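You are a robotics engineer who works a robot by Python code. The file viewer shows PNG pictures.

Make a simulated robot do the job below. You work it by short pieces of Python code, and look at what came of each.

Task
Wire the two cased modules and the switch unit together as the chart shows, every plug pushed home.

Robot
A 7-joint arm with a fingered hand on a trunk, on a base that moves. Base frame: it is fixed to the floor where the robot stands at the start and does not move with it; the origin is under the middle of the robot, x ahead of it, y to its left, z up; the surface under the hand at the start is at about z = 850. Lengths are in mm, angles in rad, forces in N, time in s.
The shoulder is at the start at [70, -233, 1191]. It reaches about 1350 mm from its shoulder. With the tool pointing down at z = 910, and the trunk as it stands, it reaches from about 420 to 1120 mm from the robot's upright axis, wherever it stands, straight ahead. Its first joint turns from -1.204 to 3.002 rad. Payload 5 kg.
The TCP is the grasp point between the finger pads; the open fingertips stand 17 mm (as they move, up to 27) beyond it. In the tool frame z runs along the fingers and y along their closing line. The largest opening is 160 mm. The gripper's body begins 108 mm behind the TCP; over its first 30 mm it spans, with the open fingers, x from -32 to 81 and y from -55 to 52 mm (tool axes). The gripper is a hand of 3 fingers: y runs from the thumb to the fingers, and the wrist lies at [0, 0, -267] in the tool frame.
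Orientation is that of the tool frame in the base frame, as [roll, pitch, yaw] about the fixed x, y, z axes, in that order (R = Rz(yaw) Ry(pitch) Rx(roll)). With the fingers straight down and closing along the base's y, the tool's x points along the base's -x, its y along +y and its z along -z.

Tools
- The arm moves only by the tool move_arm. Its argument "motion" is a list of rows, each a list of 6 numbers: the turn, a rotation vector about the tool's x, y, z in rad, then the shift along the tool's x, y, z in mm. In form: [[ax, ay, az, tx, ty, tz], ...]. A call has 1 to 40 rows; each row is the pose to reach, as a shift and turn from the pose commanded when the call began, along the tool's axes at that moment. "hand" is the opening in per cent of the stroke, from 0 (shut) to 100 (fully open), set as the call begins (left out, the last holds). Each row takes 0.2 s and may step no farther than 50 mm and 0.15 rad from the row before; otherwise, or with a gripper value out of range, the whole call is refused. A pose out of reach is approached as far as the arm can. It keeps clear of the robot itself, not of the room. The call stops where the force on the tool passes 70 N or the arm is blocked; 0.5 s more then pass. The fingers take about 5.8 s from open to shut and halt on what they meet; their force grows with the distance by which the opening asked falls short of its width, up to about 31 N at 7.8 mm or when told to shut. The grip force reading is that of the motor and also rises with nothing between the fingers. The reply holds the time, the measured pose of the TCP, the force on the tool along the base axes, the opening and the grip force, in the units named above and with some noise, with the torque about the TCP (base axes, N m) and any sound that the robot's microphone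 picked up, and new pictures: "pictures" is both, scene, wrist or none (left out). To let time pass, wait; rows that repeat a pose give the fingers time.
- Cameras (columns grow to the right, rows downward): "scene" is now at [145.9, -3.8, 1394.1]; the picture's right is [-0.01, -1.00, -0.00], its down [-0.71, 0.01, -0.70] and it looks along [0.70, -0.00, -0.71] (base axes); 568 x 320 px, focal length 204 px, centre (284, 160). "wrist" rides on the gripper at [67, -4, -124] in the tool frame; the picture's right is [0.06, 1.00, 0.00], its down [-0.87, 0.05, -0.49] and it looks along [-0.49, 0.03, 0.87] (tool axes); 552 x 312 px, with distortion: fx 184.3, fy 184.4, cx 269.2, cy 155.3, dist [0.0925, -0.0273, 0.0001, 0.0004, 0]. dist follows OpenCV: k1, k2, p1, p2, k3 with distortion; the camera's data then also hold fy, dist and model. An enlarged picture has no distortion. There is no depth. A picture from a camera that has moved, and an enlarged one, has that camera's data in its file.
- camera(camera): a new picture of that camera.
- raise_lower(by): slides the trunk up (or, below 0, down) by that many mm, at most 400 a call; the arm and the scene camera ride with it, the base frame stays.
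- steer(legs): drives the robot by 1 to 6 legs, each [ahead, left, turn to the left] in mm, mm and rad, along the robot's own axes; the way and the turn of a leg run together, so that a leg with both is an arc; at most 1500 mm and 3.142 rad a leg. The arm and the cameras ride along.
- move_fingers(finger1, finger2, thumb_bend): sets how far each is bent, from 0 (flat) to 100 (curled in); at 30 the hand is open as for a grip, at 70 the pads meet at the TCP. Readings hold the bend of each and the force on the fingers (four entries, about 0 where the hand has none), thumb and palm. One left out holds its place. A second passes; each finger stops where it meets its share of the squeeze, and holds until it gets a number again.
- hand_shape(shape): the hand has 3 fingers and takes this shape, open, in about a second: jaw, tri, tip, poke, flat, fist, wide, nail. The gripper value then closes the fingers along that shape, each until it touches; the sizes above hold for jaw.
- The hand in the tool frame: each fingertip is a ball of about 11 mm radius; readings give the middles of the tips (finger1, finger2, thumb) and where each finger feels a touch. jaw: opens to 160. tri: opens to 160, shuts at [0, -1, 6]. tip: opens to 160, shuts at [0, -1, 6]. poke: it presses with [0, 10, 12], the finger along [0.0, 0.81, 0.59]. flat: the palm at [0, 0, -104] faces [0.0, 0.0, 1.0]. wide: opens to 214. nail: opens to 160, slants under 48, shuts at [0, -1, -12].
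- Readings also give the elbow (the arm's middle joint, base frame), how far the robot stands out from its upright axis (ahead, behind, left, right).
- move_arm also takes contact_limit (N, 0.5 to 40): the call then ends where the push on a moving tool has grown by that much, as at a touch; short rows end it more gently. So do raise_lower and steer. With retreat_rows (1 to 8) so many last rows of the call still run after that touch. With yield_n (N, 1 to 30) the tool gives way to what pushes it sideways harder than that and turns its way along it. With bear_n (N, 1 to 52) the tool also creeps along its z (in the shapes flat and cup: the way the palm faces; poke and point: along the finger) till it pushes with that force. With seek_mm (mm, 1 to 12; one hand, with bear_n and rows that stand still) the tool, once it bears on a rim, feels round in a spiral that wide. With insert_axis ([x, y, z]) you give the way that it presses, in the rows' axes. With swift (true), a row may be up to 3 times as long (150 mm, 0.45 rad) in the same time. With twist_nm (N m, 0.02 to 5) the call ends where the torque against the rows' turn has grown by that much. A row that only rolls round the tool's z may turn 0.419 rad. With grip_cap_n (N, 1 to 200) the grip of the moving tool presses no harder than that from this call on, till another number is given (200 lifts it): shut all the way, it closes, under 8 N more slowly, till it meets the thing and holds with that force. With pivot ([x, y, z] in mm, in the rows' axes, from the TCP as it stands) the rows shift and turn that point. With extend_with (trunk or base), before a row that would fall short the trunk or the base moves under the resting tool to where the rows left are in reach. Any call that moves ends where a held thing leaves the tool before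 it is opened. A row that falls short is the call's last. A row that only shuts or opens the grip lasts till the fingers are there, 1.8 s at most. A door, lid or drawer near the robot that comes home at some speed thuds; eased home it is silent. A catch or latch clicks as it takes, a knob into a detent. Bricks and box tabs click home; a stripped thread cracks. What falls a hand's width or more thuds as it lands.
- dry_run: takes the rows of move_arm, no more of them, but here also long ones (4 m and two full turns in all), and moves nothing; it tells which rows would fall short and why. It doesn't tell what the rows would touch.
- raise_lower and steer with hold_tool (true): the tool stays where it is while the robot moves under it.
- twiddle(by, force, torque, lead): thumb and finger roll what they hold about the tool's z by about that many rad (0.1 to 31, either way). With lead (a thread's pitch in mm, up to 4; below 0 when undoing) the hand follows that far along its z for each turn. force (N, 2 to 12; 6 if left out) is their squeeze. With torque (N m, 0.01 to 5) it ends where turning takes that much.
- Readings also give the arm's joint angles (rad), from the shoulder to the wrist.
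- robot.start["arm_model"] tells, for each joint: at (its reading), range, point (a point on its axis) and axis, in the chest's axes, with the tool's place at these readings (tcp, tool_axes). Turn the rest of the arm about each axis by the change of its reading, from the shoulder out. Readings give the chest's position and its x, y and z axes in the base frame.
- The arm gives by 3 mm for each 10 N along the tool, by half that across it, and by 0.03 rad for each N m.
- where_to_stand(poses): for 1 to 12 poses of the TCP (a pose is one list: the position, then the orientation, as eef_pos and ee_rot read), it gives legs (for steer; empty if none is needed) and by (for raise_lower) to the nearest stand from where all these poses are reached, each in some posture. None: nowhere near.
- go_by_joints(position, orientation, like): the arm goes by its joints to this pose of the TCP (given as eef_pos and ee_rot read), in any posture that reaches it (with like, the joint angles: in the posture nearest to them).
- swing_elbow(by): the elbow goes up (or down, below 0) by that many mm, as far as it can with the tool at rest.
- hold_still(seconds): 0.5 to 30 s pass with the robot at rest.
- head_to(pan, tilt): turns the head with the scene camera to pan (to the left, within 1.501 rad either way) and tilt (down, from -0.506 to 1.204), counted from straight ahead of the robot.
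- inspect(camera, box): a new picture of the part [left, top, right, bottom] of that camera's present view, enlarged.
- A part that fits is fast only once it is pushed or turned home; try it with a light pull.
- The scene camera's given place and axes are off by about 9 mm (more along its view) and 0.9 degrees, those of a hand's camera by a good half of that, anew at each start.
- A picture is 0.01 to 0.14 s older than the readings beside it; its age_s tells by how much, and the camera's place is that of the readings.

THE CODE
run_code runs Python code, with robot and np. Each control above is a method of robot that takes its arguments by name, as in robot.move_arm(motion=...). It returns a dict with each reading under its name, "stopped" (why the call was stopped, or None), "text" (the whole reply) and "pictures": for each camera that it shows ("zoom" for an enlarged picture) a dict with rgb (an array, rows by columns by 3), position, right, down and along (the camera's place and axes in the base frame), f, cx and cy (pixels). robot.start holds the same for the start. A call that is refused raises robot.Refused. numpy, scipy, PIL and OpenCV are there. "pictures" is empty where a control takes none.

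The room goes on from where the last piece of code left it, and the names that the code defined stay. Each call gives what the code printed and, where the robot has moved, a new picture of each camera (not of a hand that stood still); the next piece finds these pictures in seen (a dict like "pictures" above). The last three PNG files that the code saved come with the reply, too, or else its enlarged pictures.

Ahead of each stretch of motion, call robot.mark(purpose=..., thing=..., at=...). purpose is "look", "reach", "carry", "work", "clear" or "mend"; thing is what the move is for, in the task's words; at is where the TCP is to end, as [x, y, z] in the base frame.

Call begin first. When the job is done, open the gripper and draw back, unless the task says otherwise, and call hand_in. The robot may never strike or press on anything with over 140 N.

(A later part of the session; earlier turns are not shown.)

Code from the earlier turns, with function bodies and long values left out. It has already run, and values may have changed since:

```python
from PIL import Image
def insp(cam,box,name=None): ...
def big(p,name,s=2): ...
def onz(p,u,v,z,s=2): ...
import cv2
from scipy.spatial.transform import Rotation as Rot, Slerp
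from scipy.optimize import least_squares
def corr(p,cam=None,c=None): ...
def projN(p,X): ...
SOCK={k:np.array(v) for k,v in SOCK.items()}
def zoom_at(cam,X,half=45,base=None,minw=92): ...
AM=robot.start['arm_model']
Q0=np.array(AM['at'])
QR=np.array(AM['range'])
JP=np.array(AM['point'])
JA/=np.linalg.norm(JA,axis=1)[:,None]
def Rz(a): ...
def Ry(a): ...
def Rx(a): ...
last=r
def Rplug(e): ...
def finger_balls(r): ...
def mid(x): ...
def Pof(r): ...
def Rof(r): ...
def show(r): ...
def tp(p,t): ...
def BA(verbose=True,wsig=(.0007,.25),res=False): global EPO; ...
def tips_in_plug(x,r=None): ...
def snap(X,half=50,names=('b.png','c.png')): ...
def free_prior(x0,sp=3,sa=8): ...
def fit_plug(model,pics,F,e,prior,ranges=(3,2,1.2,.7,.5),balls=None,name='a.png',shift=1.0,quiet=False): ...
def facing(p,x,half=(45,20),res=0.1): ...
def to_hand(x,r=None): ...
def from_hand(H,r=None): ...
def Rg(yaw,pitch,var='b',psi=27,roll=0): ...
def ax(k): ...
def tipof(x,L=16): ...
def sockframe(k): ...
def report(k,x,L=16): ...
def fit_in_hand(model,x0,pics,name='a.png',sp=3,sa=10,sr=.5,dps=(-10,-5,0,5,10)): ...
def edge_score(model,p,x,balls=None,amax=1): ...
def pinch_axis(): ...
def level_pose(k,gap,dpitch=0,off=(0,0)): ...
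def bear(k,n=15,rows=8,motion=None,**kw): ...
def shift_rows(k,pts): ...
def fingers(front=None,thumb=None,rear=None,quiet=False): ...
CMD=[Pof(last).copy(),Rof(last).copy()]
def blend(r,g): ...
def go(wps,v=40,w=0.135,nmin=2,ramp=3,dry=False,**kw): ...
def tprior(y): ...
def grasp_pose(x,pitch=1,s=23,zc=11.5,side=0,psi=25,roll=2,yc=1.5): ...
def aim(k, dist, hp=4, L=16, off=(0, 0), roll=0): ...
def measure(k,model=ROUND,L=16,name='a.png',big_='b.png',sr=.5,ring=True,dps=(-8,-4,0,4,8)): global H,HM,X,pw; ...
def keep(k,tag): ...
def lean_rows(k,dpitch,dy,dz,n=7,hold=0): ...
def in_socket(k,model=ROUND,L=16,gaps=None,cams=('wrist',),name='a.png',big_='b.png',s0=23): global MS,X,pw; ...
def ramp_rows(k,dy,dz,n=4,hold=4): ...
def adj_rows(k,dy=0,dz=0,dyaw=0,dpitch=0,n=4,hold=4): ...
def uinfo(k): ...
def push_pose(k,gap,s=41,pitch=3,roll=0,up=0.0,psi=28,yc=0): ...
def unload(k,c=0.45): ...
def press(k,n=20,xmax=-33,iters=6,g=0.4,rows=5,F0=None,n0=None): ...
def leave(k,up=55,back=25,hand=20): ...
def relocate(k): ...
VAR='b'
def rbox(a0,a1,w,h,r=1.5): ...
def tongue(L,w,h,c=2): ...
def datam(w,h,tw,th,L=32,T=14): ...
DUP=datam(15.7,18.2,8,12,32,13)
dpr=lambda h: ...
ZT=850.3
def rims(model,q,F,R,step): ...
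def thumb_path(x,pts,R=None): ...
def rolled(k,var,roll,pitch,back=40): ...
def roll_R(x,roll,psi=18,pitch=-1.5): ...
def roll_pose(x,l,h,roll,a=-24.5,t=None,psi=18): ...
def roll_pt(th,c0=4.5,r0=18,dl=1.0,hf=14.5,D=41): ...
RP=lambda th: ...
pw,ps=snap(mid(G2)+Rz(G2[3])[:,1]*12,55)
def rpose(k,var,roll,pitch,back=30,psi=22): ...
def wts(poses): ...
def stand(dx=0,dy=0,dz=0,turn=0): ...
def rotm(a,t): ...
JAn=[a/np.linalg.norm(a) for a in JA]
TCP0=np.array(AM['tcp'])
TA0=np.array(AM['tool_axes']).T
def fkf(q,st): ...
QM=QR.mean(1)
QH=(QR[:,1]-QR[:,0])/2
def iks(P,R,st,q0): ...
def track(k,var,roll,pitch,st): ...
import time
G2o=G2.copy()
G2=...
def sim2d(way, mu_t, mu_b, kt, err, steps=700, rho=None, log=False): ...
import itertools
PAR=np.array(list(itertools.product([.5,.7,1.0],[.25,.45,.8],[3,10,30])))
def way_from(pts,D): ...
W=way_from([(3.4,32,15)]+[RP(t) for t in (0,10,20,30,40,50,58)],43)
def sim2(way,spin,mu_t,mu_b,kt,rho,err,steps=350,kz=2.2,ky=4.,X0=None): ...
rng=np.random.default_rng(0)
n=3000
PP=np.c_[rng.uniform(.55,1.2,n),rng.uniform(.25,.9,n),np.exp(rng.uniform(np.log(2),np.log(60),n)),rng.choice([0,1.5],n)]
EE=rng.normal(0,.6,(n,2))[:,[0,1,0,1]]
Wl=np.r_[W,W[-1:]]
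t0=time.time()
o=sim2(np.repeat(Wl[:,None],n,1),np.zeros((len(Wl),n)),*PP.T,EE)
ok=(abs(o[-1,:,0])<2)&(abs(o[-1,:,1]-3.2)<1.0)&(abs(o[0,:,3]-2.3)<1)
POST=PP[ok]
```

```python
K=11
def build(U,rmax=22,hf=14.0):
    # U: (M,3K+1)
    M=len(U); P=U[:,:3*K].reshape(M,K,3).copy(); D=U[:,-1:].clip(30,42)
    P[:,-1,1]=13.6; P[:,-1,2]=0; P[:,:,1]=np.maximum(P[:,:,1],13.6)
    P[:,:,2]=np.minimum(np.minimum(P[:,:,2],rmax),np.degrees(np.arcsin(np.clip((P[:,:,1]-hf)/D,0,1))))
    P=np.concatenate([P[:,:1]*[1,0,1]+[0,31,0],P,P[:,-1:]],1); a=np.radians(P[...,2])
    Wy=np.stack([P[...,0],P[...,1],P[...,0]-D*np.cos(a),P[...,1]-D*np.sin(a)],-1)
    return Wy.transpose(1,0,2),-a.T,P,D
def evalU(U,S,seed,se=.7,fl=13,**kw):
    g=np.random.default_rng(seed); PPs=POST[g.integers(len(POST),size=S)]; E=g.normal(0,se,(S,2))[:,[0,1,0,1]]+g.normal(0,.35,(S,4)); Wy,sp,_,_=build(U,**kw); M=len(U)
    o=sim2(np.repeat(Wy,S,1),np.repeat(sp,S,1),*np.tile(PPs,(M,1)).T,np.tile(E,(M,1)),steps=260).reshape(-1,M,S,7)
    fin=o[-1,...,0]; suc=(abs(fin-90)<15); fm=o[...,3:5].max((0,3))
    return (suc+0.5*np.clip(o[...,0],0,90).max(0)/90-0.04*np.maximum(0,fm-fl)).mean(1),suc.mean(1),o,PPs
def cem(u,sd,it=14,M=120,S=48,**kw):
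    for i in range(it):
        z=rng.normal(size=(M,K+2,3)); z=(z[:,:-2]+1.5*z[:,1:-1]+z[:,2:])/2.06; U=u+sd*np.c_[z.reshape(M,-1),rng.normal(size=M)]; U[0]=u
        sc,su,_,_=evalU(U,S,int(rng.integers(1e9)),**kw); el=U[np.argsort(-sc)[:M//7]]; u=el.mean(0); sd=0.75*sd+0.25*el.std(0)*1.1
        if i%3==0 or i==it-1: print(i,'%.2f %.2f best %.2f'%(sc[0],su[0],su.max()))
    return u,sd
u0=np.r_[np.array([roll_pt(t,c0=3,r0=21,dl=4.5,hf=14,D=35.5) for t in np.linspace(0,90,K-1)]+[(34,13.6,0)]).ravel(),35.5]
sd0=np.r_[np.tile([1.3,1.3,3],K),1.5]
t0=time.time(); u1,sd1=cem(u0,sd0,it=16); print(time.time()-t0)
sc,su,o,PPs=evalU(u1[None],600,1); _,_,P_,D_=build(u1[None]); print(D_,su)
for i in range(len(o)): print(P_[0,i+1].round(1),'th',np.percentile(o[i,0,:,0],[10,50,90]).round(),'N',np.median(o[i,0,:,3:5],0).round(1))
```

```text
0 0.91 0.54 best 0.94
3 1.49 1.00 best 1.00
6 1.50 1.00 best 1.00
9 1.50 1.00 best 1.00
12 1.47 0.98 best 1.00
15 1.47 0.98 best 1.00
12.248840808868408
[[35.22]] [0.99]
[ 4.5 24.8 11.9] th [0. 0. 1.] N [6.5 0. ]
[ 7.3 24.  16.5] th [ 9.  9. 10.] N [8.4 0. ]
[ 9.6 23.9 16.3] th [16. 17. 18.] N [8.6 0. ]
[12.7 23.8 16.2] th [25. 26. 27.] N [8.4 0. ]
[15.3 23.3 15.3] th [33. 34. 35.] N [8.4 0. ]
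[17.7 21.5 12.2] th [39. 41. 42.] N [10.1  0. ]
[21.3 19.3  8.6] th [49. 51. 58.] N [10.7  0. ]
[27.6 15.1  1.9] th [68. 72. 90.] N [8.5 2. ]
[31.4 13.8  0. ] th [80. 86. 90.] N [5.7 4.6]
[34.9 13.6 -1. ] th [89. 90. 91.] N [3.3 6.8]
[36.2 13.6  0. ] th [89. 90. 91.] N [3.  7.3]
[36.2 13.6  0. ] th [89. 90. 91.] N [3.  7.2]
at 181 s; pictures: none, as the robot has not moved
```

```python
t0=[-0.2,-16.5,5.2]
wp=[roll_pose(G2,19,33,15,-24,t0,psi=19),roll_pose(G2,4.2,33,14,-24,t0,psi=20)]
robot.mark(purpose='mend',thing='grey plug: thumb onto its top to roll it',at=[float(v) for v in wp[-1][0]])
r=go(wp,v=9,w=0.06,ramp=1)
r=fingers(front=68.2,thumb=68.4,rear=62.5)
print(tips_in_plug(G2)+[0,0,G2[2]-ZT])
pw,ps=snap(mid(G2)+Rz(G2[3])[:,1]*5,55,(None,None))
G2n=fit_plug(DUP,[pw,ps],G2[:3],G2[3:],dpr(18.2),ranges=(2,1.2,.7,.5),balls=finger_balls(last),name='a.png')
print(tips_in_plug(G2n)+[0,0,G2n[2]-ZT])
```

```text
t 182.0 P [ 680.62 -320.    884.84] ypr [130.52  -5.89 -12.69] F [0.1, -0.3, 0.1] T [-0.04, 0.02, 0.02] stop None
   gf 0.0 bend [65.0, 59.0, 66.0] ff [0.0, 0.0, 0.1, 0.1, 0.0, 0.1] tips [[15.5, 20.2, 5.7], [-14.6, 33.9, 6.6], [-0.1, -19.9, 5.5]]
   q [1.841, 1.19, -2.112, 1.808, -1.056, 0.147, -1.655] chest z 1322.1 {"joints allow a turn about the tool's z of": [4.712, -1.396]}
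   miss cam [0.99 1.02 0.12] eef [-1.43  0.41  0.19] rot [-0.18 -0.14 -0.05]
t 182.8 P [ 680.58 -320.31  884.78] ypr [130.49  -5.86 -12.63] F [-0.3, 1.3, 0.5] T [-0.02, -0.02, 0.0] stop None
   gf 0.1 bend [68.0, 62.0, 68.0] ff [0.0, 0.0, 0.1, 0.0, 0.0, 0.0] tips [[14.8, 15.6, 6.2], [-14.7, 27.1, 7.1], [-0.6, -15.9, 4.1]]
   q [1.841, 1.19, -2.114, 1.808, -1.058, 0.147, -1.655] chest z 1322.1 {'mean force': [-0.13, 0.21, -0.24]}
[[-20.12 -28.73  23.98]
 [-51.79 -29.37  24.29]
 [-23.54   4.6   34.52]]
plug F [ 710.96 -325.58  859.36] ypr [-30.29   0.84   0.28] sd [0.12 0.27 0.52 0.36 0.84 0.58] shift [-0.58 -0.04] cost 5.8
[[-20.25 -28.39  23.85]
 [-51.92 -29.03  23.96]
 [-23.73   4.94  34.37]]
at 183 s; pictures: scene, wrist, a.png
```

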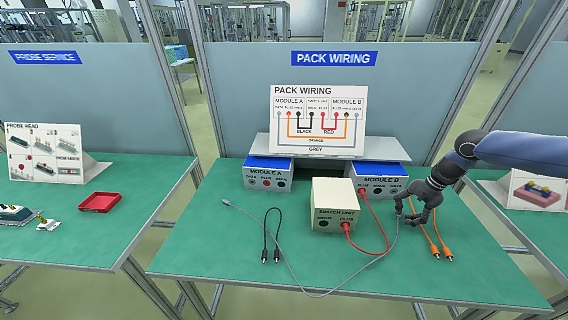

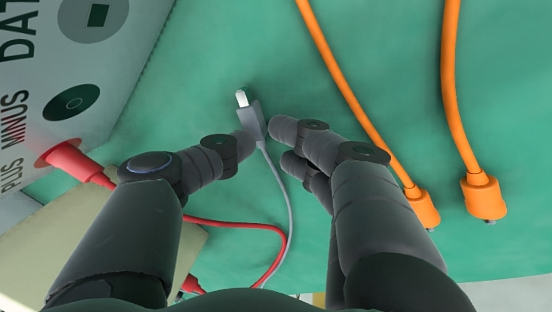

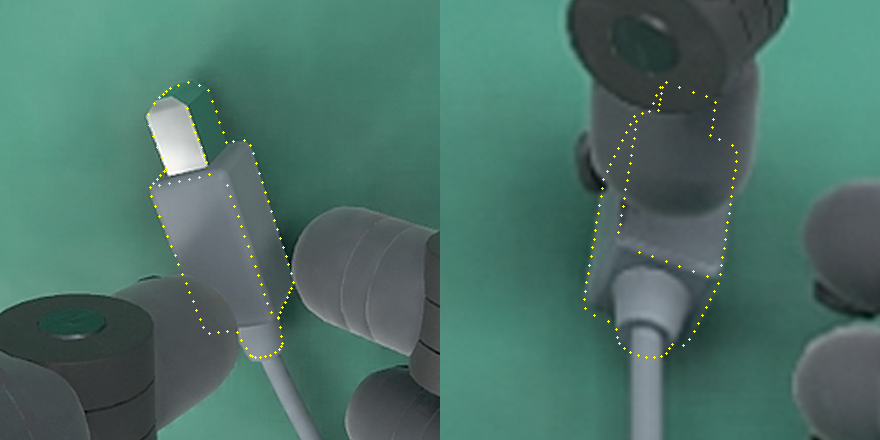

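```python
G2=np.r_[(G2[:3]+G2n[:3])/2,-30.3,0,0]; TT=np.array(last['fingertips'][2],float); TILT=3.4
rp=lambda x,l,h,c:roll_pose(x,l,h,c-TILT,-24,TT,psi=20)
robot.mark(purpose='work',thing='grey plug: roll it onto its broad side and pinch it',at=[float(v) for v in rp(G2,36,13.6,0)[0]])
r=go([rp(G2,4.3,24.8,16.5)],v=3.5,w=0.05,ramp=1)
print(tips_in_plug(G2)+[0,0,G2[2]-ZT])
```

```text
t 183.9 P [ 681.77 -319.43  878.81] ypr [130.6   -5.82 -12.13] F [-0.6, 1.7, 8.7] T [0.1, -0.1, 0.04] stop None
   gf 3.4 bend [68.0, 62.0, 68.0] ff [0.1, 0.0, 0.0, 0.0, 7.7, 0.0] tips [[14.8, 15.6, 6.2], [-14.7, 27.1, 7.1], [-0.6, -15.9, 4.1]]
   q [1.831, 1.18, -2.114, 1.798, -1.054, 0.147, -1.658] chest z 1323.1 {'touch': [None, None, [1.5, -13.7, 14.9]], "joints allow a turn about the tool's z of": [4.712, -1.396]}
   miss cam [1.34 1.34 3.03] eef [-0.54 -0.34  4.02] rot [ 0.17 -0.21  0.09]
[[-19.83 -27.27  17.72]
 [-51.5  -28.    17.43]
 [-23.54   6.14  27.91]]
at 184 s; pictures: scene, wrist
```

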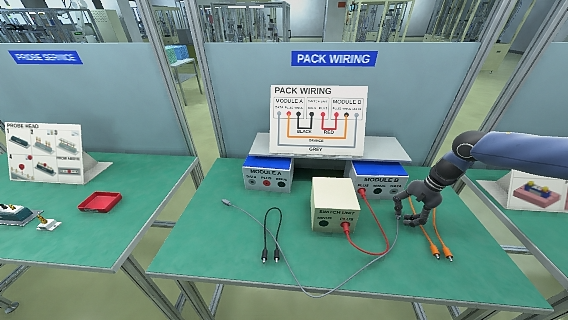

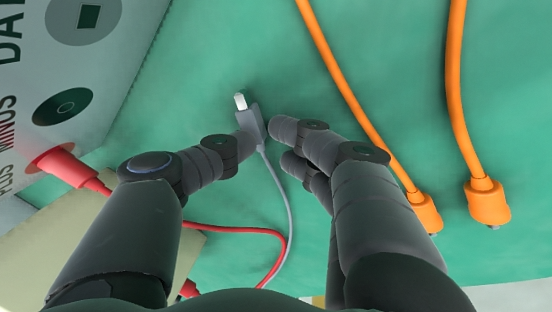

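```python
r=go([rp(G2,*p) for p in [(7.0,24.2,18),(9.5,24.0,18.5),(12.5,23.9,18.5),(15.0,23.3,18)]],v=3,w=0.05,ramp=1)
print(tips_in_plug(G2)+[0,0,G2[2]-ZT], Rz(G2[3]).T@np.array(r['force']))
pw,ps=snap(mid(G2)+Rz(G2[3])[:,1]*8,50)
```

```text
t 185.4 P [ 686.43 -311.93  874.79] ypr [130.72  -6.24 -13.33] F [0.6, -0.5, -0.5] T [0.02, -0.01, 0.03] stop None
   gf 1.5 bend [67.0, 62.0, 68.0] ff [1.8, 0.0, 0.0, 0.0, 1.8, 0.0] tips [[14.7, 16.0, 6.8], [-14.7, 27.1, 7.1], [-0.6, -15.9, 4.1]]
   q [1.815, 1.176, -2.105, 1.798, -1.03, 0.147, -1.653] chest z 1323.7 {'touch': [[10.9, 9.1, 8.6], None, [5.2, -7.1, 7.2]], "joints allow a turn about the tool's z of": [4.712, -1.396]}
   miss cam [ 0.6  -0.39  0.92] eef [ 0.27 -0.27  1.03] rot [-0.02 -0.09  0.09]
[[-19.84 -18.39  12.65]
 [-51.26 -18.93  13.01]
 [-23.31  14.97  24.23]] [ 0.77 -0.13 -0.5 ]
at 185 s; pictures: scene, wrist, b.png, c.png
```

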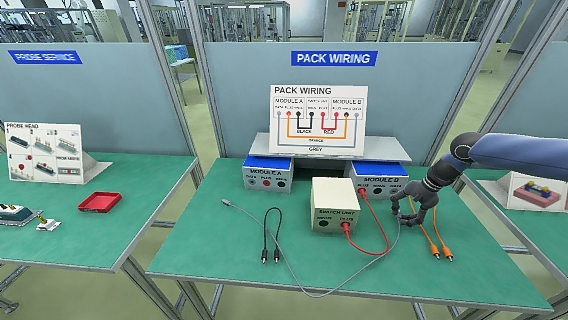

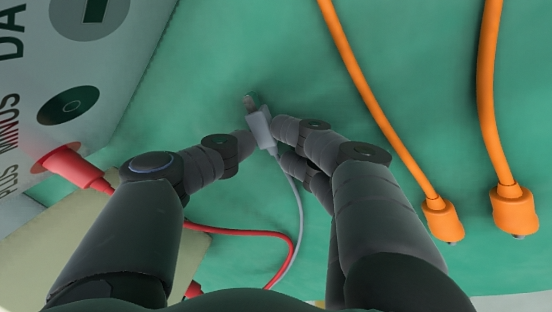

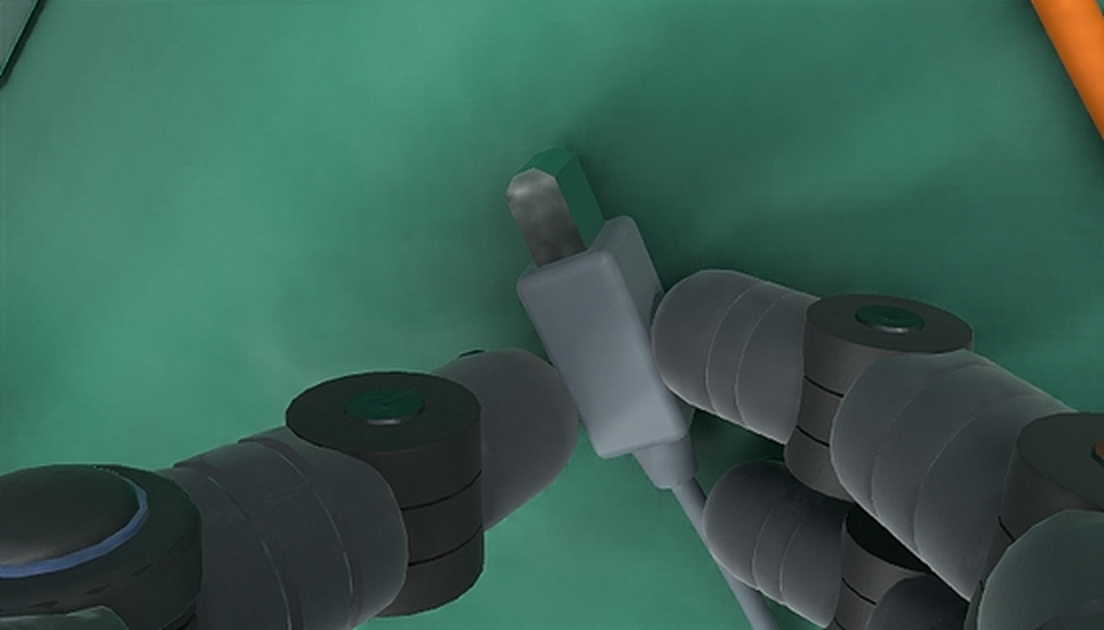

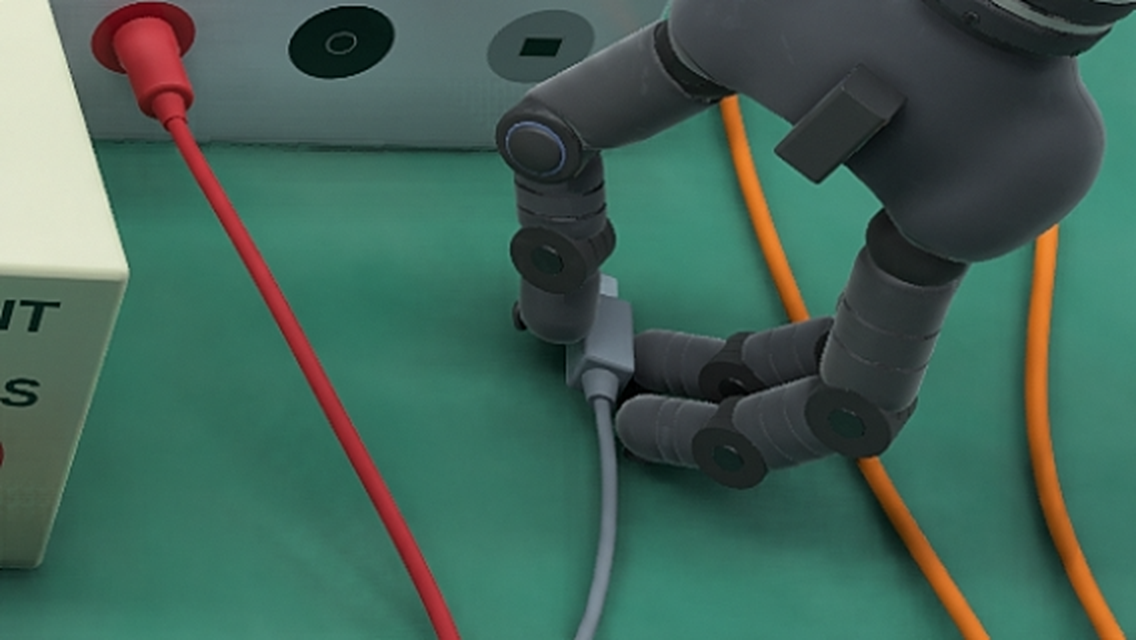

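```python
def Rpin(T,Fg,p=0,dpsi=0,skew=0):
    u=np.array(Fg,float)-T; u/=np.linalg.norm(u); l=-u if VAR=='b' else u; up=np.array([0,0,-1.]); up-=(up@l)*l; up/=np.linalg.norm(up)
    return Rx(skew)@Ry(-p)@Rz(dpsi if VAR=='b' else -dpsi)@np.c_[np.cross(l,up),l,up].T
def pin_pose(x,T,Fg,s=24,h=13,side=0,**kw):
    R=Rz(x[3])@Rpin(T,Fg,**kw); return np.r_[x[:2],ZT]+Rz(x[3])@np.array([-s,side,h])-R@((np.array(T,float)+Fg)/2),R
robot.mark(purpose='mend',thing='grey plug: let go to grip it with the hand leaning',at=[float(v) for v in Pof(last)+[0,0,25]])
r=fingers(front=52,rear=39)
pw,ps=snap(mid(G2),55,(None,None))
G2=fit_plug(DUP,[pw,ps],G2[:3],[G2[3]+5,0,0],dpr(18.2),ranges=(3,2,1.2,.7,.5),balls=finger_balls(last),name='a.png')
Tp,Fp=[0,4,-6],[15,36,6.5]
P,R=pin_pose(G2,Tp,Fp,h=38,side=5,p=12,dpsi=4,skew=-2)
for t in last['fingertips']+[Tp]: print((Rz(G2[3]).T@(P+R@np.array(t)-np.r_[G2[:2],ZT])).round(1))
print(go([(P,R)],dry=True))
```

```text
t 186.7 P [ 689.56 -311.7   880.97] ypr [130.65  -6.04 -12.51] F [3.5, 4.0, 15.5] T [-0.47, 0.41, -0.02] stop None
   gf 7.6 bend [52.0, 39.0, 68.0] ff [10.5, 4.7, 0.0, 0.0, 0.0, 0.1] tips [[15.1, 46.9, 6.7], [-14.6, 73.8, 3.9], [-0.6, -15.9, 4.1]]
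   q [1.822, 1.164, -2.105, 1.789, -1.049, 0.154, -1.649] chest z 1323.0 {'mean force': [1.87, 1.74, 8.94], 'touch': [[20.8, 48.4, 19.1], [-8.5, 77.5, 15.6], None]}
plug F [ 709.52 -326.78  859.21] ypr [-22.2    1.61   0.7 ] sd [0.21 0.32 0.53 0.52 0.66 0.76] shift [-1.19  0.17] cost 13.1
[-27.2 -23.3  41.5]
[-65.2 -36.1  40.6]
[-15.3  37.6  22.7]
[-25.3  23.7  37.1]
8 every row is in reach
True
at 187 s; pictures: scene, wrist, a.png
```

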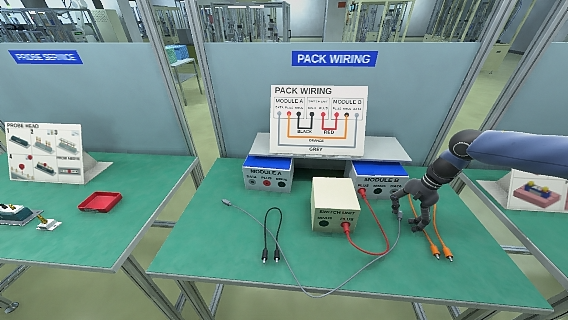

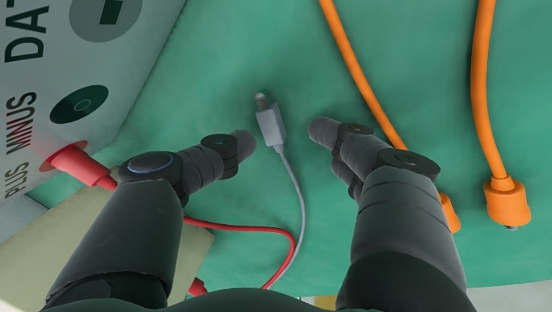

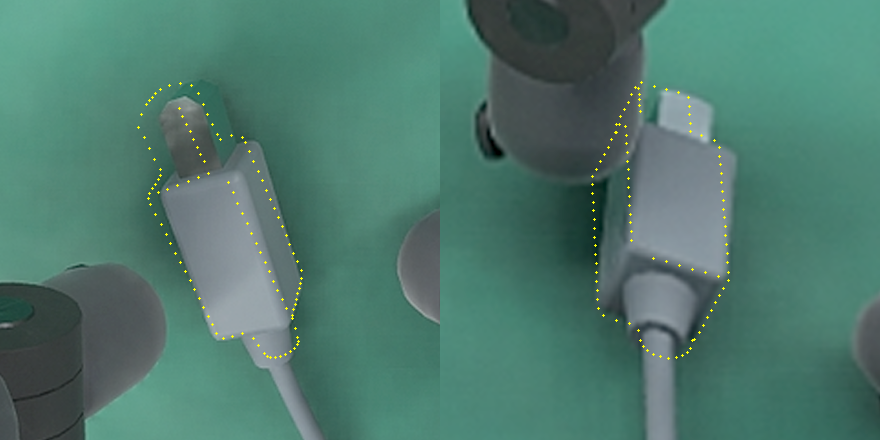

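```python
def fit_multi(model,pics,x,prior,dl=(-3,0,3),dy=(-6,0,6),name='a.png'):
    B=finger_balls(last); best=None
    for l in dl:
        for y in dy:
            c=x[:3]-Rplug(x[3:])[:,0]*16+Rz(x[3])[:,1]*l; e=x[3:]+[y,0,0]
            xx=fit_plug(model,pics,c+Rplug(e)[:,0]*16,e,prior,ranges=(2,1.2,.7),balls=B,name=None,quiet=True); s=edge_score(model,pics[0],xx,B)
            if best is None or s>best[0]: best=(s,xx)
    return fit_plug(model,pics,best[1][:3],best[1][3:],prior,ranges=(1,.5),balls=B,name=name)
G2=fit_multi(DUP,[pw,ps],np.r_[G2[:3]-[1,2,0],-28,0,0],dpr(18.2),name=None)
P,R=pin_pose(G2,Tp,Fp,h=40,side=5,p=12,dpsi=4,skew=-2)
robot.mark(purpose='reach',thing='grey plug',at=[float(v) for v in pin_pose(G2,Tp,Fp,p=12,dpsi=4,skew=-2)[0]])
R1=Slerp([0,1],Rot.from_matrix([CMD[1],R]))(0.2).as_matrix()
r=go([(CMD[0]+[0,0,20],R1),(P,R)],v=16,w=0.12,ramp=1)
r=fingers(thumb=76.5)
pw,ps=snap(mid(G2)+[0,0,25],90)
G2=fit_multi(DUP,snap(mid(G2),50,(None,None)),G2,dpr(18.2),dl=(0,),dy=(0,))
print(tips_in_plug(G2)+[0,0,G2[2]-ZT])
```

```text
plug F [ 707.73 -328.86  859.09] ypr [-28.21  -0.85   0.26] sd [0.11 0.22 0.45 0.27 0.64 0.6 ] shift [-0.75 -0.19] cost 7.7
t 187.6 P [ 685.   -311.65  893.91] ypr [129.85  -0.14  -6.51] F [0.7, 0.8, 0.2] T [0.0, 0.01, 0.02] stop stopped in row 3: the held thing left the tool; the commanded pose is now the measured one
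   gf 0.1 bend [53.0, 39.0, 68.0] ff [0.0, 0.0, 0.0, 0.0, 0.1, 0.1] tips [[15.2, 44.9, 6.7], [-14.6, 71.6, 5.8], [-0.6, -15.9, 4.1]]
   q [1.878, 1.108, -2.14, 1.836, -1.143, 0.052, -1.566] chest z 1322.4 {"joints allow a turn about the tool's z of": [4.538, -1.396], 'stopped in row 3': 'the held thing left the tool; the commanded pose is now the measured one'}
   miss cam [-14.89 -15.34  10.97] eef [-14.99 -15.59  10.26] rot [29.33 -3.44  2.12]
t 189.1 P [ 686.04 -312.83  894.29] ypr [129.84  -0.04  -6.51] F [-0.4, -0.1, -0.2] T [0.03, -0.02, -0.02] stop None
   gf 0.0 bend [52.0, 39.0, 75.0] ff [0.1, 0.0, 0.0, 0.1, 0.1, 0.0] tips [[14.7, 46.1, 6.1], [-14.6, 71.6, 5.8], [0.0, -0.1, -2.3]]
   q [1.88, 1.11, -2.14, 1.838, -1.145, 0.052, -1.567] chest z 1322.5 {'mean force': [-0.27, -0.25, 0.16]}
plug F [ 707.33 -328.22  859.42] ypr [-28.34   0.84   0.52] sd [0.11 0.16 0.54 0.23 0.82 0.44] shift [-0.68 -0.  ] cost 10.4
[[-28.82 -43.9   33.12]
 [-65.48 -56.56  31.08]
 [-25.55   3.29  46.66]]
at 189 s; pictures: scene, wrist, b.png, c.png, a.png
```

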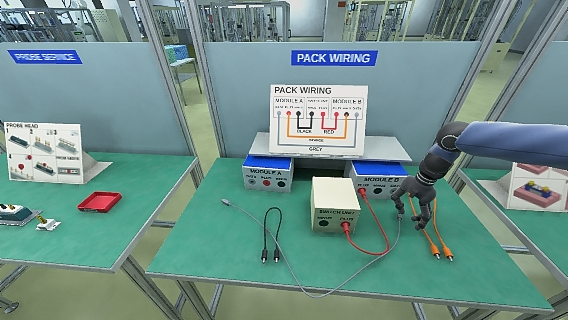

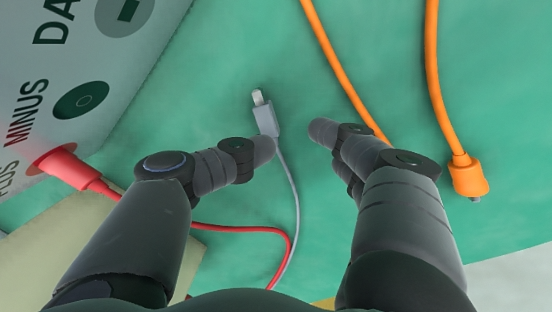

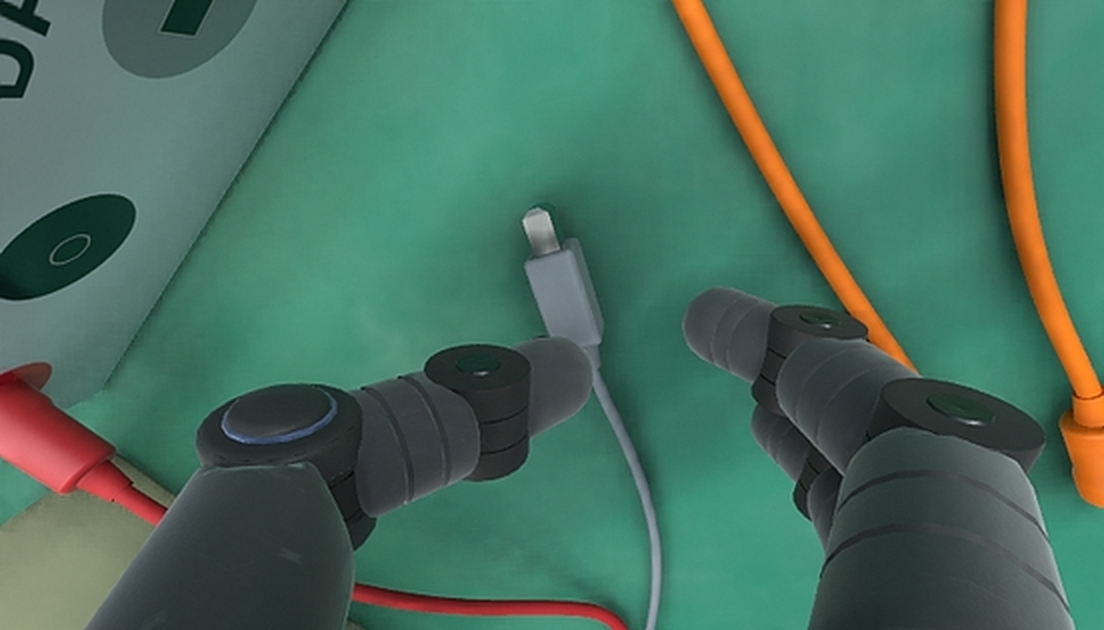

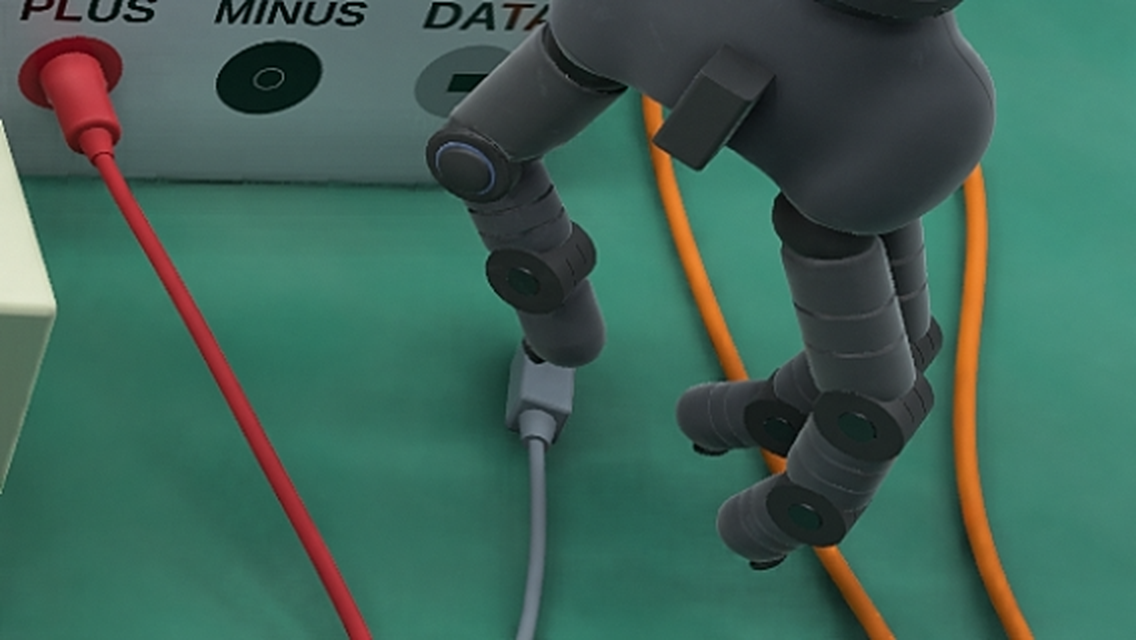

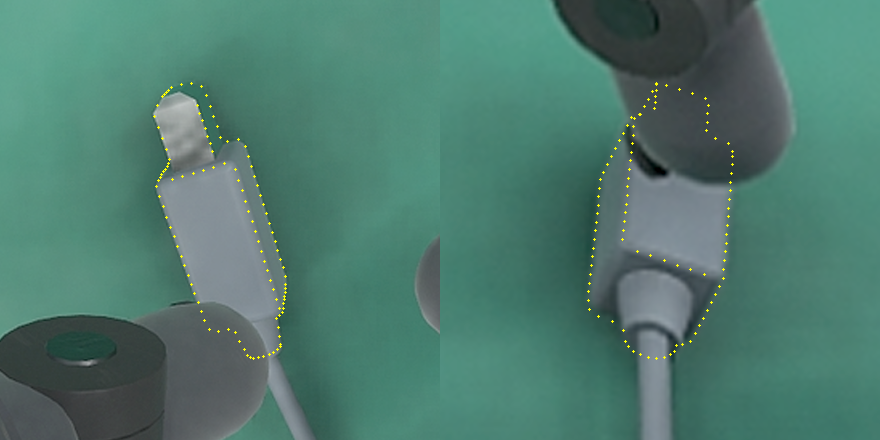

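```python
def tray(p,u,v,s=2):
    q=corr(p); a=onz(q,u,v,0,s); o=np.array(q['position']); d=a-o; d/=np.linalg.norm(d); return Rof(last).T@(o-Pof(last)),Rof(last).T@d
def atx(ry,x): o,d=ry; return o+d*(x-o[0])/d[0]
def joint(uw,us,x0):
    a=tray(pw,*uw); b=tray(ps,*us); ws=np.arange(5,20,.25); e=[np.linalg.norm((atx(a,x0+w)-atx(b,x0-w))[1:]) for w in ws]; w=ws[np.argmin(e)]
    print('w',w,'err %.1f'%min(e),atx(a,x0+w).round(1),atx(b,x0-w).round(1))
joint((478,365),(521,283),0); joint((280,413),(462,168),0); joint((818,319),(775,425),15)
for w in (11,13): print('f1 PIP',atx(tray(pw,962,406),15+w).round(1),'f2 DIP',atx(tray(ps,805,517),-15-w).round(1),'f2 PIP',atx(tray(ps,858,427),-15-w).round(1))
print('radii: thumb IP',np.linalg.norm(atx(tray(pw,425,365),12)-atx(tray(pw,531,368),12))/2,'knuckle',np.linalg.norm(atx(tray(pw,197,435),13)-atx(tray(pw,362,415),13))/2,'DIP',np.linalg.norm(atx(tray(pw,770,316),27)-atx(tray(pw,868,328),27))/2,'PIP',np.linalg.norm(atx(tray(pw,884,393),28)-atx(tray(pw,1045,435),28))/2)
p1=insp('scene',[340,115,500,245]); big(p1,'a.png'); p2=insp('scene',[200,140,380,245]); big(p2,'b.png')
```

```text
w 11.0 err 0.5 [ 11.  -16.9 -18.7] [-11.  -17.4 -18.8]
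w 13.0 err 0.5 [ 13.  -48.6 -46.7] [-13.  -48.9 -47.1]
w 12.0 err 0.8 [ 27.   59.2 -17.6] [  3.   58.5 -17.3]
f1 PIP [ 26.   69.7 -53.1] f2 DIP [-26.   78.1 -20. ] f2 PIP [-26.   73.1 -60.8]
f1 PIP [ 28.   66.3 -56.8] f2 DIP [-28.   78.  -21.8] f2 PIP [-28.   73.  -62.5]
radii: thumb IP 11.880189612545692 knuckle 13.016653795772914 DIP 10.459725120718504 PIP 10.834496222359148
at 189 s; pictures: a.png, b.png
```

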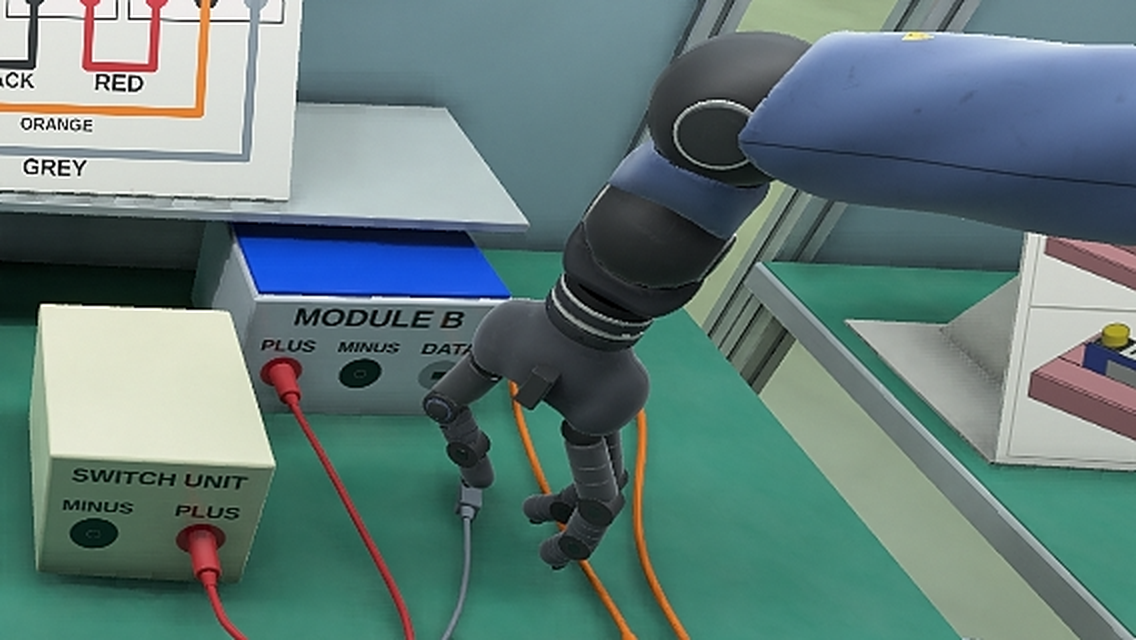

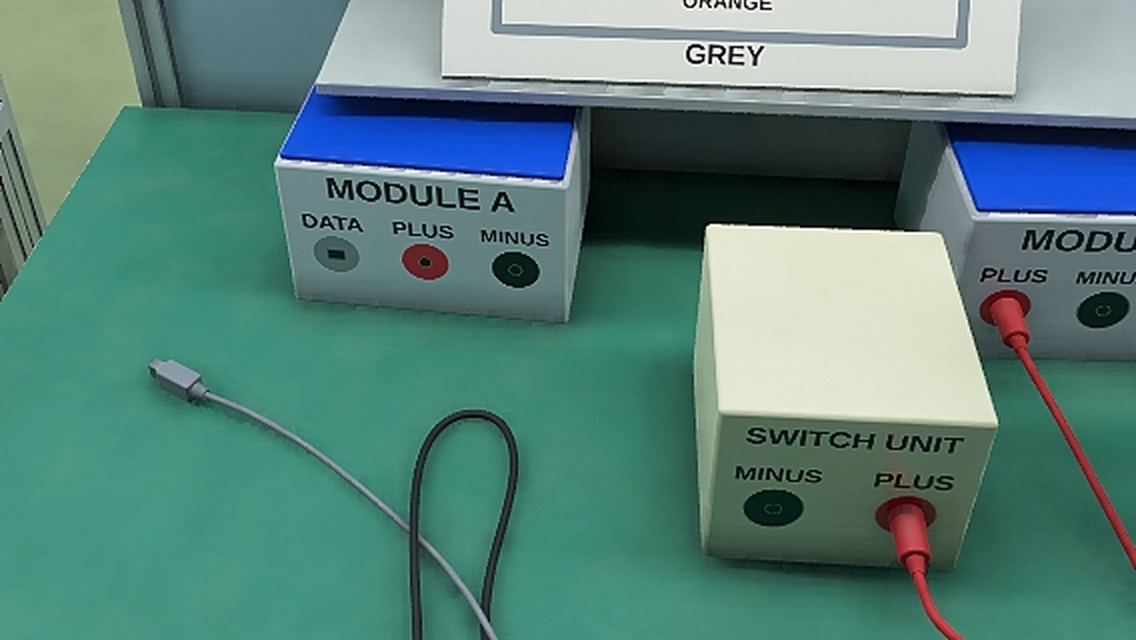

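```python
for p,pts in ((p1,[((510,297),990),((257,296),990),((52,457),987),((40,307),987),((275,467),987),((230,312),987),((527,229),1030)]),(p2,[((276,161),990),((570,182),990),((297,298),ZT),((568,321),ZT),((706,227),987),((720,413),987),((704,555),ZT)])):
    for uv,z in pts: print(uv,onz(corr(p),*uv,z,2).round())
def facepic(p,k,half=24,sc=11):
    q=corr(p); g=np.arange(-half,half,1/sc); Y,Z=np.meshgrid(-g,-g); X=SOCK[k]+(np.c_[np.zeros(Y.size),Y.ravel(),Z.ravel()]@sockframe(k).T)
    uv=projN(q,X).reshape(len(g),len(g),2)-0.5; im=cv2.remap(p['rgb'],uv[...,0].astype(np.float32),uv[...,1].astype(np.float32),cv2.INTER_CUBIC)
    for a in (-6.5,6.5):
        for b in (-4.5,4.5): cv2.circle(im,(int((half+a)*sc),int((half+b)*sc)),2,(255,255,0),-1)
    return im
from PIL import Image
Image.fromarray(np.hstack([facepic(zoom_at('scene',SOCK['Ad'],30),'Ad'),facepic(zoom_at('wrist',SOCK['Bd'],30),'Bd')])).save('c.png')
```

```text
Traceback (most recent call last):
  File "code115", line 2, in <module>
    for uv,z in pts: print(uv,onz(corr(p),*uv,z,2).round())
                                  ~~~~^^^
  File "code7", line 9, in corr
    cam=cam or p['cam']
               ~^^^^^^^
KeyError: 'cam'
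at 189 s; pictures: none, as the robot has not moved
```

```python
p1['cam']='scene'; p2['cam']='scene'
for p,pts in ((p1,[((510,297),990),((257,296),990),((52,457),987),((40,307),987),((275,467),987),((230,312),987),((527,229),1030)]),(p2,[((276,161),990),((570,182),990),((297,298),ZT),((568,321),ZT),((706,227),987),((720,413),987),((704,555),ZT)])):
    for uv,z in pts: print(uv,onz(corr(p),*uv,z,2).round())
def facepic(p,k,half=24,sc=11):
    q=corr(p); g=np.arange(-half,half,1/sc); Y,Z=np.meshgrid(-g,-g); X=SOCK[k]+(np.c_[np.zeros(Y.size),Y.ravel(),Z.ravel()]@sockframe(k).T)
    uv=projN(q,X).reshape(len(g),len(g),2)-0.5; im=cv2.remap(p['rgb'],uv[...,0].astype(np.float32),uv[...,1].astype(np.float32),cv2.INTER_CUBIC)
    for a in (-6.5,6.5):
        for b in (-4.5,4.5): cv2.circle(im,(int((half+a)*sc),int((half+b)*sc)),2,(255,255,0),-1)
    return im
from PIL import Image
Image.fromarray(np.hstack([facepic(zoom_at('scene',SOCK['Ad'],30),'Ad'),facepic(zoom_at('wrist',SOCK['Bd'],30),'Bd')])).save('c.png')
```

```text
(510, 297) [ 799. -363.  990.]
(257, 296) [ 804. -149.  990.]
(52, 457) [631.  49. 987.]
(40, 307) [796.  38. 987.]
(275, 467) [ 619. -108.  987.]
(230, 312) [ 787. -122.  987.]
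(527, 229) [ 842. -386. 1030.]
(276, 161) [874. 347. 990.]
(570, 182) [845. 130. 990.]
(297, 298) [876. 348. 850.]
(568, 321) [846. 131. 850.]
(706, 227) [797.  38. 987.]
(720, 413) [631.  50. 987.]
(704, 555) [632.  49. 850.]
at 189 s; pictures: c.png
```

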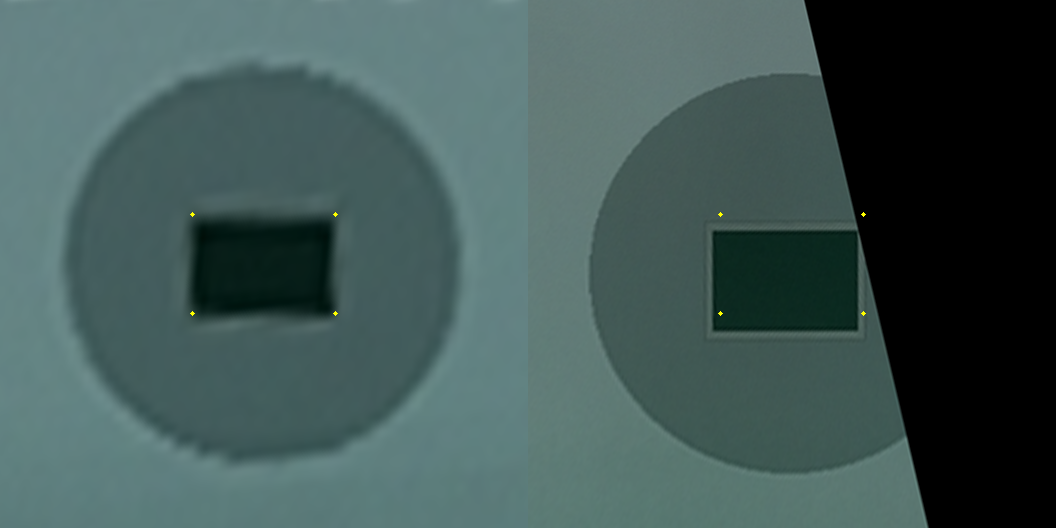

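```python
def two_link(b,e,L1,L2,sg):
    d=e-b; D=np.linalg.norm(d); a=(L1*L1-L2*L2+D*D)/(2*D); h=np.sqrt(max(0,L1*L1-a*a)); n=np.array([d[1],-d[0]])/D; return b+d/D*a+n*h*sg
_a=np.linspace(0,2*np.pi,16,endpoint=False); _S=np.array([[np.cos(t)*np.cos(f),np.sin(t)*np.cos(f),np.sin(f)] for t in _a for f in np.radians([-90,-60,-30,0,30,60,90])])
def disc(x,c,r,w): return np.array([[x+s*w,c[0]+r*np.cos(t),c[1]+r*np.sin(t)] for t in _a for s in (-1,1)])
def boxp(a,b): return np.array(list(itertools.product(*[np.linspace(a[i],b[i],3) for i in range(3)])))
def handpts(tips):
    o={}
    for i,t in enumerate(np.array(tips,float)):
        n=['f1','f2','th'][i]
        if i==2: an=np.radians(np.interp(t[1],[-90,-33,-19,0,12],[0,26,33,46,62])); sg=-1; L=(23.6,42.3,69.5); rr=(11,12,13,14)
        else: an=np.radians(np.interp(t[1],[-22,-10,10,46,72,91],[100,72,52,29,13.5,0])); sg=1; L=(26.9,38.6,68.5); rr=(10,10.5,11.5,12.6)
        j1=t[1:]+L[0]*np.array([sg*np.sin(an),-np.cos(an)]); b=np.array([35.*sg,-115]); j2=two_link(b,j1,L[2],L[1],sg); na=an-np.radians(36)
        o[n+'tip']=t+_S*rr[0]; o[n+'nail']=np.array([[t[0]+s*6,t[1]-sg*rr[3]*np.sin(na),t[2]+rr[3]*np.cos(na)] for s in (-1,1)])
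        o[n+'j1']=disc(t[0],j1,rr[1],11.5); o[n+'j2']=disc(t[0],j2,rr[2],13); o[n+'prox']=np.vstack([np.r_[t[0],j2+(b-j2)*u]+_S*14 for u in (0,.25,.5,.75,1)])
    o['body']=np.array([[30*np.sign(np.cos(t))*abs(np.cos(t))**.6,55*np.sign(np.sin(t))*abs(np.sin(t))**.6,z] for t in _a for z in (-112,-140,-167)])
    o['cam']=boxp([50,-26,-145],[81,18,-110]); o['bracket']=boxp([-60,-10,-165],[-30,10,-142])
    o['neck']=np.array([[42*np.cos(t),42*np.sin(t),z] for t in _a for z in (-185,-212)]); o['wrist']=np.array([0,0,-267.])+_S*54
    return o
def boxd(X,c,yaw,lo,hi):
    Y=(X-c)@Rz(yaw); d=np.maximum(np.array(lo)-Y,Y-np.array(hi)); return np.where((d<0).all(1),d.max(1),np.linalg.norm(np.maximum(d,0),axis=1))
def envd(X):
    return {'bench':X[:,2]-ZT,'A':boxd(X,SOCK['Ap'],-8.2,[0,-109,-55],[200,109,86]),'B':boxd(X,SOCK['Bm'],-2.7,[0,-109,-55],[200,109,86]),
            'S':boxd(X,(SOCK['Sm']+SOCK['Sp'])/2,-4.5,[0,-80,-55],[170,80,83]),'shelf':boxd(X,np.array([842,-386,1027.]),-4.8,[-3,-3,-7],[250,730,7])}
def clear(P,R,tips,n=6,show_=True,hp=None):
    res=[]
    for k,pts in (hp or handpts(tips)).items():
        for e,d in envd(P+pts@R.T).items(): res.append((round(float(d.min()),1),k,e))
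    res.sort()
    if show_: print('   ',res[:n])
    return res
def sock_pin_pose(k,T,Fg,gap,roll=90,s=24,h=4,**kw):
    Rp=sockframe(k)@Rx(roll); R=Rp@Rpin(T,Fg,**kw); return SOCK[k]+Rp@np.array([-gap-s,0,h])-R@((np.array(T,float)+Fg)/2),R
for Tp,Fp in (([0,0,-2.3],[15,31.5,6.5]),([0,3.5,-5.3],[15,34,6.5])):
    for p,dp in ((10,3),(14,3),(17,3)):
        kw=dict(p=p,dpsi=dp,skew=-1); print(Tp,kw)
        clear(*pin_pose(G2,Tp,Fp,s=23,**kw),[[15,46,6],[-14.6,71.6,5.8],Tp]); P,R=sock_pin_pose('Bd',Tp,Fp,0,s=23,**kw); clear(P,R,[Fp,[-14.6,71.6,5.8],Tp],8)
        s=iks(P,R,last,np.array([1.37,1.18,-1.78,1.29,-.63,1.09,-2.19])); print('    ',s)
```

```text
[0, 0, -2.3] {'p': 10, 'dpsi': 3, 'skew': -1}
    [(-1.8, 'thnail', 'bench'), (0.9, 'f2nail', 'bench'), (1.8, 'thtip', 'bench'), (3.0, 'f2tip', 'bench'), (3.1, 'f1nail', 'bench'), (6.6, 'f1tip', 'bench')]
    [(-5.3, 'thj2', 'B'), (-1.4, 'thprox', 'B'), (-0.9, 'f2j1', 'bench'), (2.2, 'f2tip', 'bench'), (2.4, 'f2nail', 'bench'), (4.2, 'thj1', 'B'), (10.8, 'f1j2', 'bench'), (11.2, 'f2j2', 'bench')]
     (array([ 1.16,  1.21, -1.58,  1.29, -0.37,  1.14, -1.93]), np.float64(0.8638384009257567), np.int64(6), np.float64(0.0001254153985372217))
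[0, 0, -2.3] {'p': 14, 'dpsi': 3, 'skew': -1}
    [(-2.3, 'f2nail', 'bench'), (-2.1, 'thnail', 'bench'), (-0.0, 'f2tip', 'bench'), (1.6, 'thtip', 'bench'), (2.5, 'f1nail', 'bench'), (6.1, 'f1tip', 'bench')]
    [(-3.2, 'thj2', 'B'), (-1.0, 'f2j1', 'bench'), (0.8, 'thprox', 'B'), (2.2, 'f2tip', 'bench'), (2.4, 'f2nail', 'bench'), (4.9, 'thj1', 'B'), (10.8, 'f1j2', 'bench'), (11.1, 'f2j2', 'bench')]
     (array([ 1.09,  1.24, -1.49,  1.35, -0.31,  1.06, -1.86]), np.float64(0.9447431101663326), np.int64(6), np.float64(7.06982170379265e-05))
[0, 0, -2.3] {'p': 17, 'dpsi': 3, 'skew': -1}
    [(-4.8, 'f2nail', 'bench'), (-2.2, 'f2tip', 'bench'), (-2.2, 'thnail', 'bench'), (1.5, 'thtip', 'bench'), (2.1, 'f1nail', 'bench'), (5.8, 'f1tip', 'bench')]
    [(-1.6, 'thj2', 'B'), (-1.0, 'f2j1', 'bench'), (2.2, 'f2tip', 'bench'), (2.3, 'f2nail', 'bench'), (2.5, 'thprox', 'B'), (5.5, 'thj1', 'B'), (10.8, 'f1j2', 'bench'), (11.0, 'f2j2', 'bench')]
     (array([ 1.03,  1.27, -1.43,  1.39, -0.27,  1.  , -1.82]), np.float64(1.0053519525518007), np.int64(6), np.float64(4.7279252324345336e-05))
[0, 3.5, -5.3] {'p': 10, 'dpsi': 3, 'skew': -1}
    [(-1.0, 'thnail', 'bench'), (1.6, 'thtip', 'bench'), (2.4, 'f2nail', 'bench'), (3.8, 'f1nail', 'bench'), (4.0, 'f2tip', 'bench'), (6.9, 'f1tip', 'bench')]
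    [(-8.3, 'thj2', 'B'), (-4.9, 'thprox', 'B'), (2.8, 'thj1', 'B'), (4.7, 'f2j1', 'bench'), (4.9, 'f2nail', 'bench'), (5.4, 'f2tip', 'bench'), (12.3, 'f1tip', 'B'), (13.2, 'thtip', 'B')]
     (array([ 1.22,  1.22, -1.59,  1.32, -0.5 ,  1.06, -1.99]), np.float64(0.9467347861979569), np.int64(6), np.float64(0.00014556160963564784))
[0, 3.5, -5.3] {'p': 14, 'dpsi': 3, 'skew': -1}
    [(-1.3, 'thnail', 'bench'), (-0.8, 'f2nail', 'bench'), (1.0, 'f2tip', 'bench'), (1.5, 'thtip', 'bench'), (3.2, 'f1nail', 'bench'), (6.5, 'f1tip', 'bench')]
    [(-6.9, 'thj2', 'B'), (-2.8, 'thprox', 'B'), (3.3, 'thj1', 'B'), (4.7, 'f2j1', 'bench'), (4.9, 'f2nail', 'bench'), (5.4, 'f2tip', 'bench'), (12.5, 'f1tip', 'B'), (13.3, 'thtip', 'B')]
     (array([ 1.14,  1.25, -1.51,  1.38, -0.45,  0.98, -1.92]), np.float64(1.0205097300186798), np.int64(5), np.float64(8.399251225725971e-05))
[0, 3.5, -5.3] {'p': 17, 'dpsi': 3, 'skew': -1}
    [(-3.2, 'f2nail', 'bench'), (-1.5, 'thnail', 'bench'), (-1.2, 'f2tip', 'bench'), (1.4, 'thtip', 'bench'), (2.8, 'f1nail', 'bench'), (6.2, 'f1tip', 'bench')]
    [(-5.6, 'thj2', 'B'), (-1.4, 'thprox', 'B'), (3.7, 'thj1', 'B'), (4.6, 'f2j1', 'bench'), (4.9, 'f2nail', 'bench'), (5.3, 'f2tip', 'bench'), (12.4, 'f1tip', 'B'), (13.3, 'f1nail', 'B')]
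     (array([ 1.09,  1.27, -1.45,  1.42, -0.4 ,  0.92, -1.87]), np.float64(1.0642606110503676), np.int64(5), np.float64(5.683641990054467e-05))
at 189 s; pictures: none, as the robot has not moved
```

```python
Tp,Fp=[0,0,-2.3],[15,31.5,6.5]; KW=dict(p=10,dpsi=4,skew=2)
wp=[pin_pose(G2,Tp,Fp,s=23.5,h=34,side=6,**KW),pin_pose(G2,Tp,Fp,s=23.5,h=21,side=4,**KW)]
robot.mark(purpose='reach',thing='grey plug',at=[float(v) for v in pin_pose(G2,Tp,Fp,s=23.5,**KW)[0]])
CMD[:]=[Pof(last).copy(),Rof(last).copy()]
r=go(wp,v=14,w=0.12,ramp=2)
pw,ps=snap(mid(G2),55)
G2=fit_multi(DUP,[pw,ps],G2,dpr(18.2),dl=(0,),dy=(0,))
print(tips_in_plug(G2)+[0,0,G2[2]-ZT])
```

```text
t 190.6 P [ 695.17 -297.73  868.2 ] ypr [129.71  14.37   7.22] F [0.4, 0.0, 0.6] T [-0.01, 0.01, -0.02] stop None
   gf 0.0 bend [52.0, 39.0, 75.0] ff [0.0, 0.1, 0.0, 0.1, 0.2, 0.1] tips [[14.7, 46.1, 6.1], [-14.6, 71.6, 5.8], [0.0, -0.1, -2.3]]
   q [1.852, 0.881, -2.21, 1.848, -1.304, -0.161, -1.316] chest z 1320.9 {"joints allow a turn about the tool's z of": [4.363, -1.745]}
   miss cam [-0.94  0.06 -1.3 ] eef [-2.52 -0.81 -1.  ] rot [0.21 0.15 0.02]
plug F [ 707.87 -327.84  859.52] ypr [-28.66   0.75  -0.52] sd [0.12 0.09 0.52 0.21 0.62 0.43] shift [0.14 0.02] cost 9.5
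[[-29.26 -28.16  21.69]
 [-65.81 -40.86  18.29]
 [-25.81  20.9   20.44]]
at 191 s; pictures: scene, wrist, b.png, c.png, a.png
```

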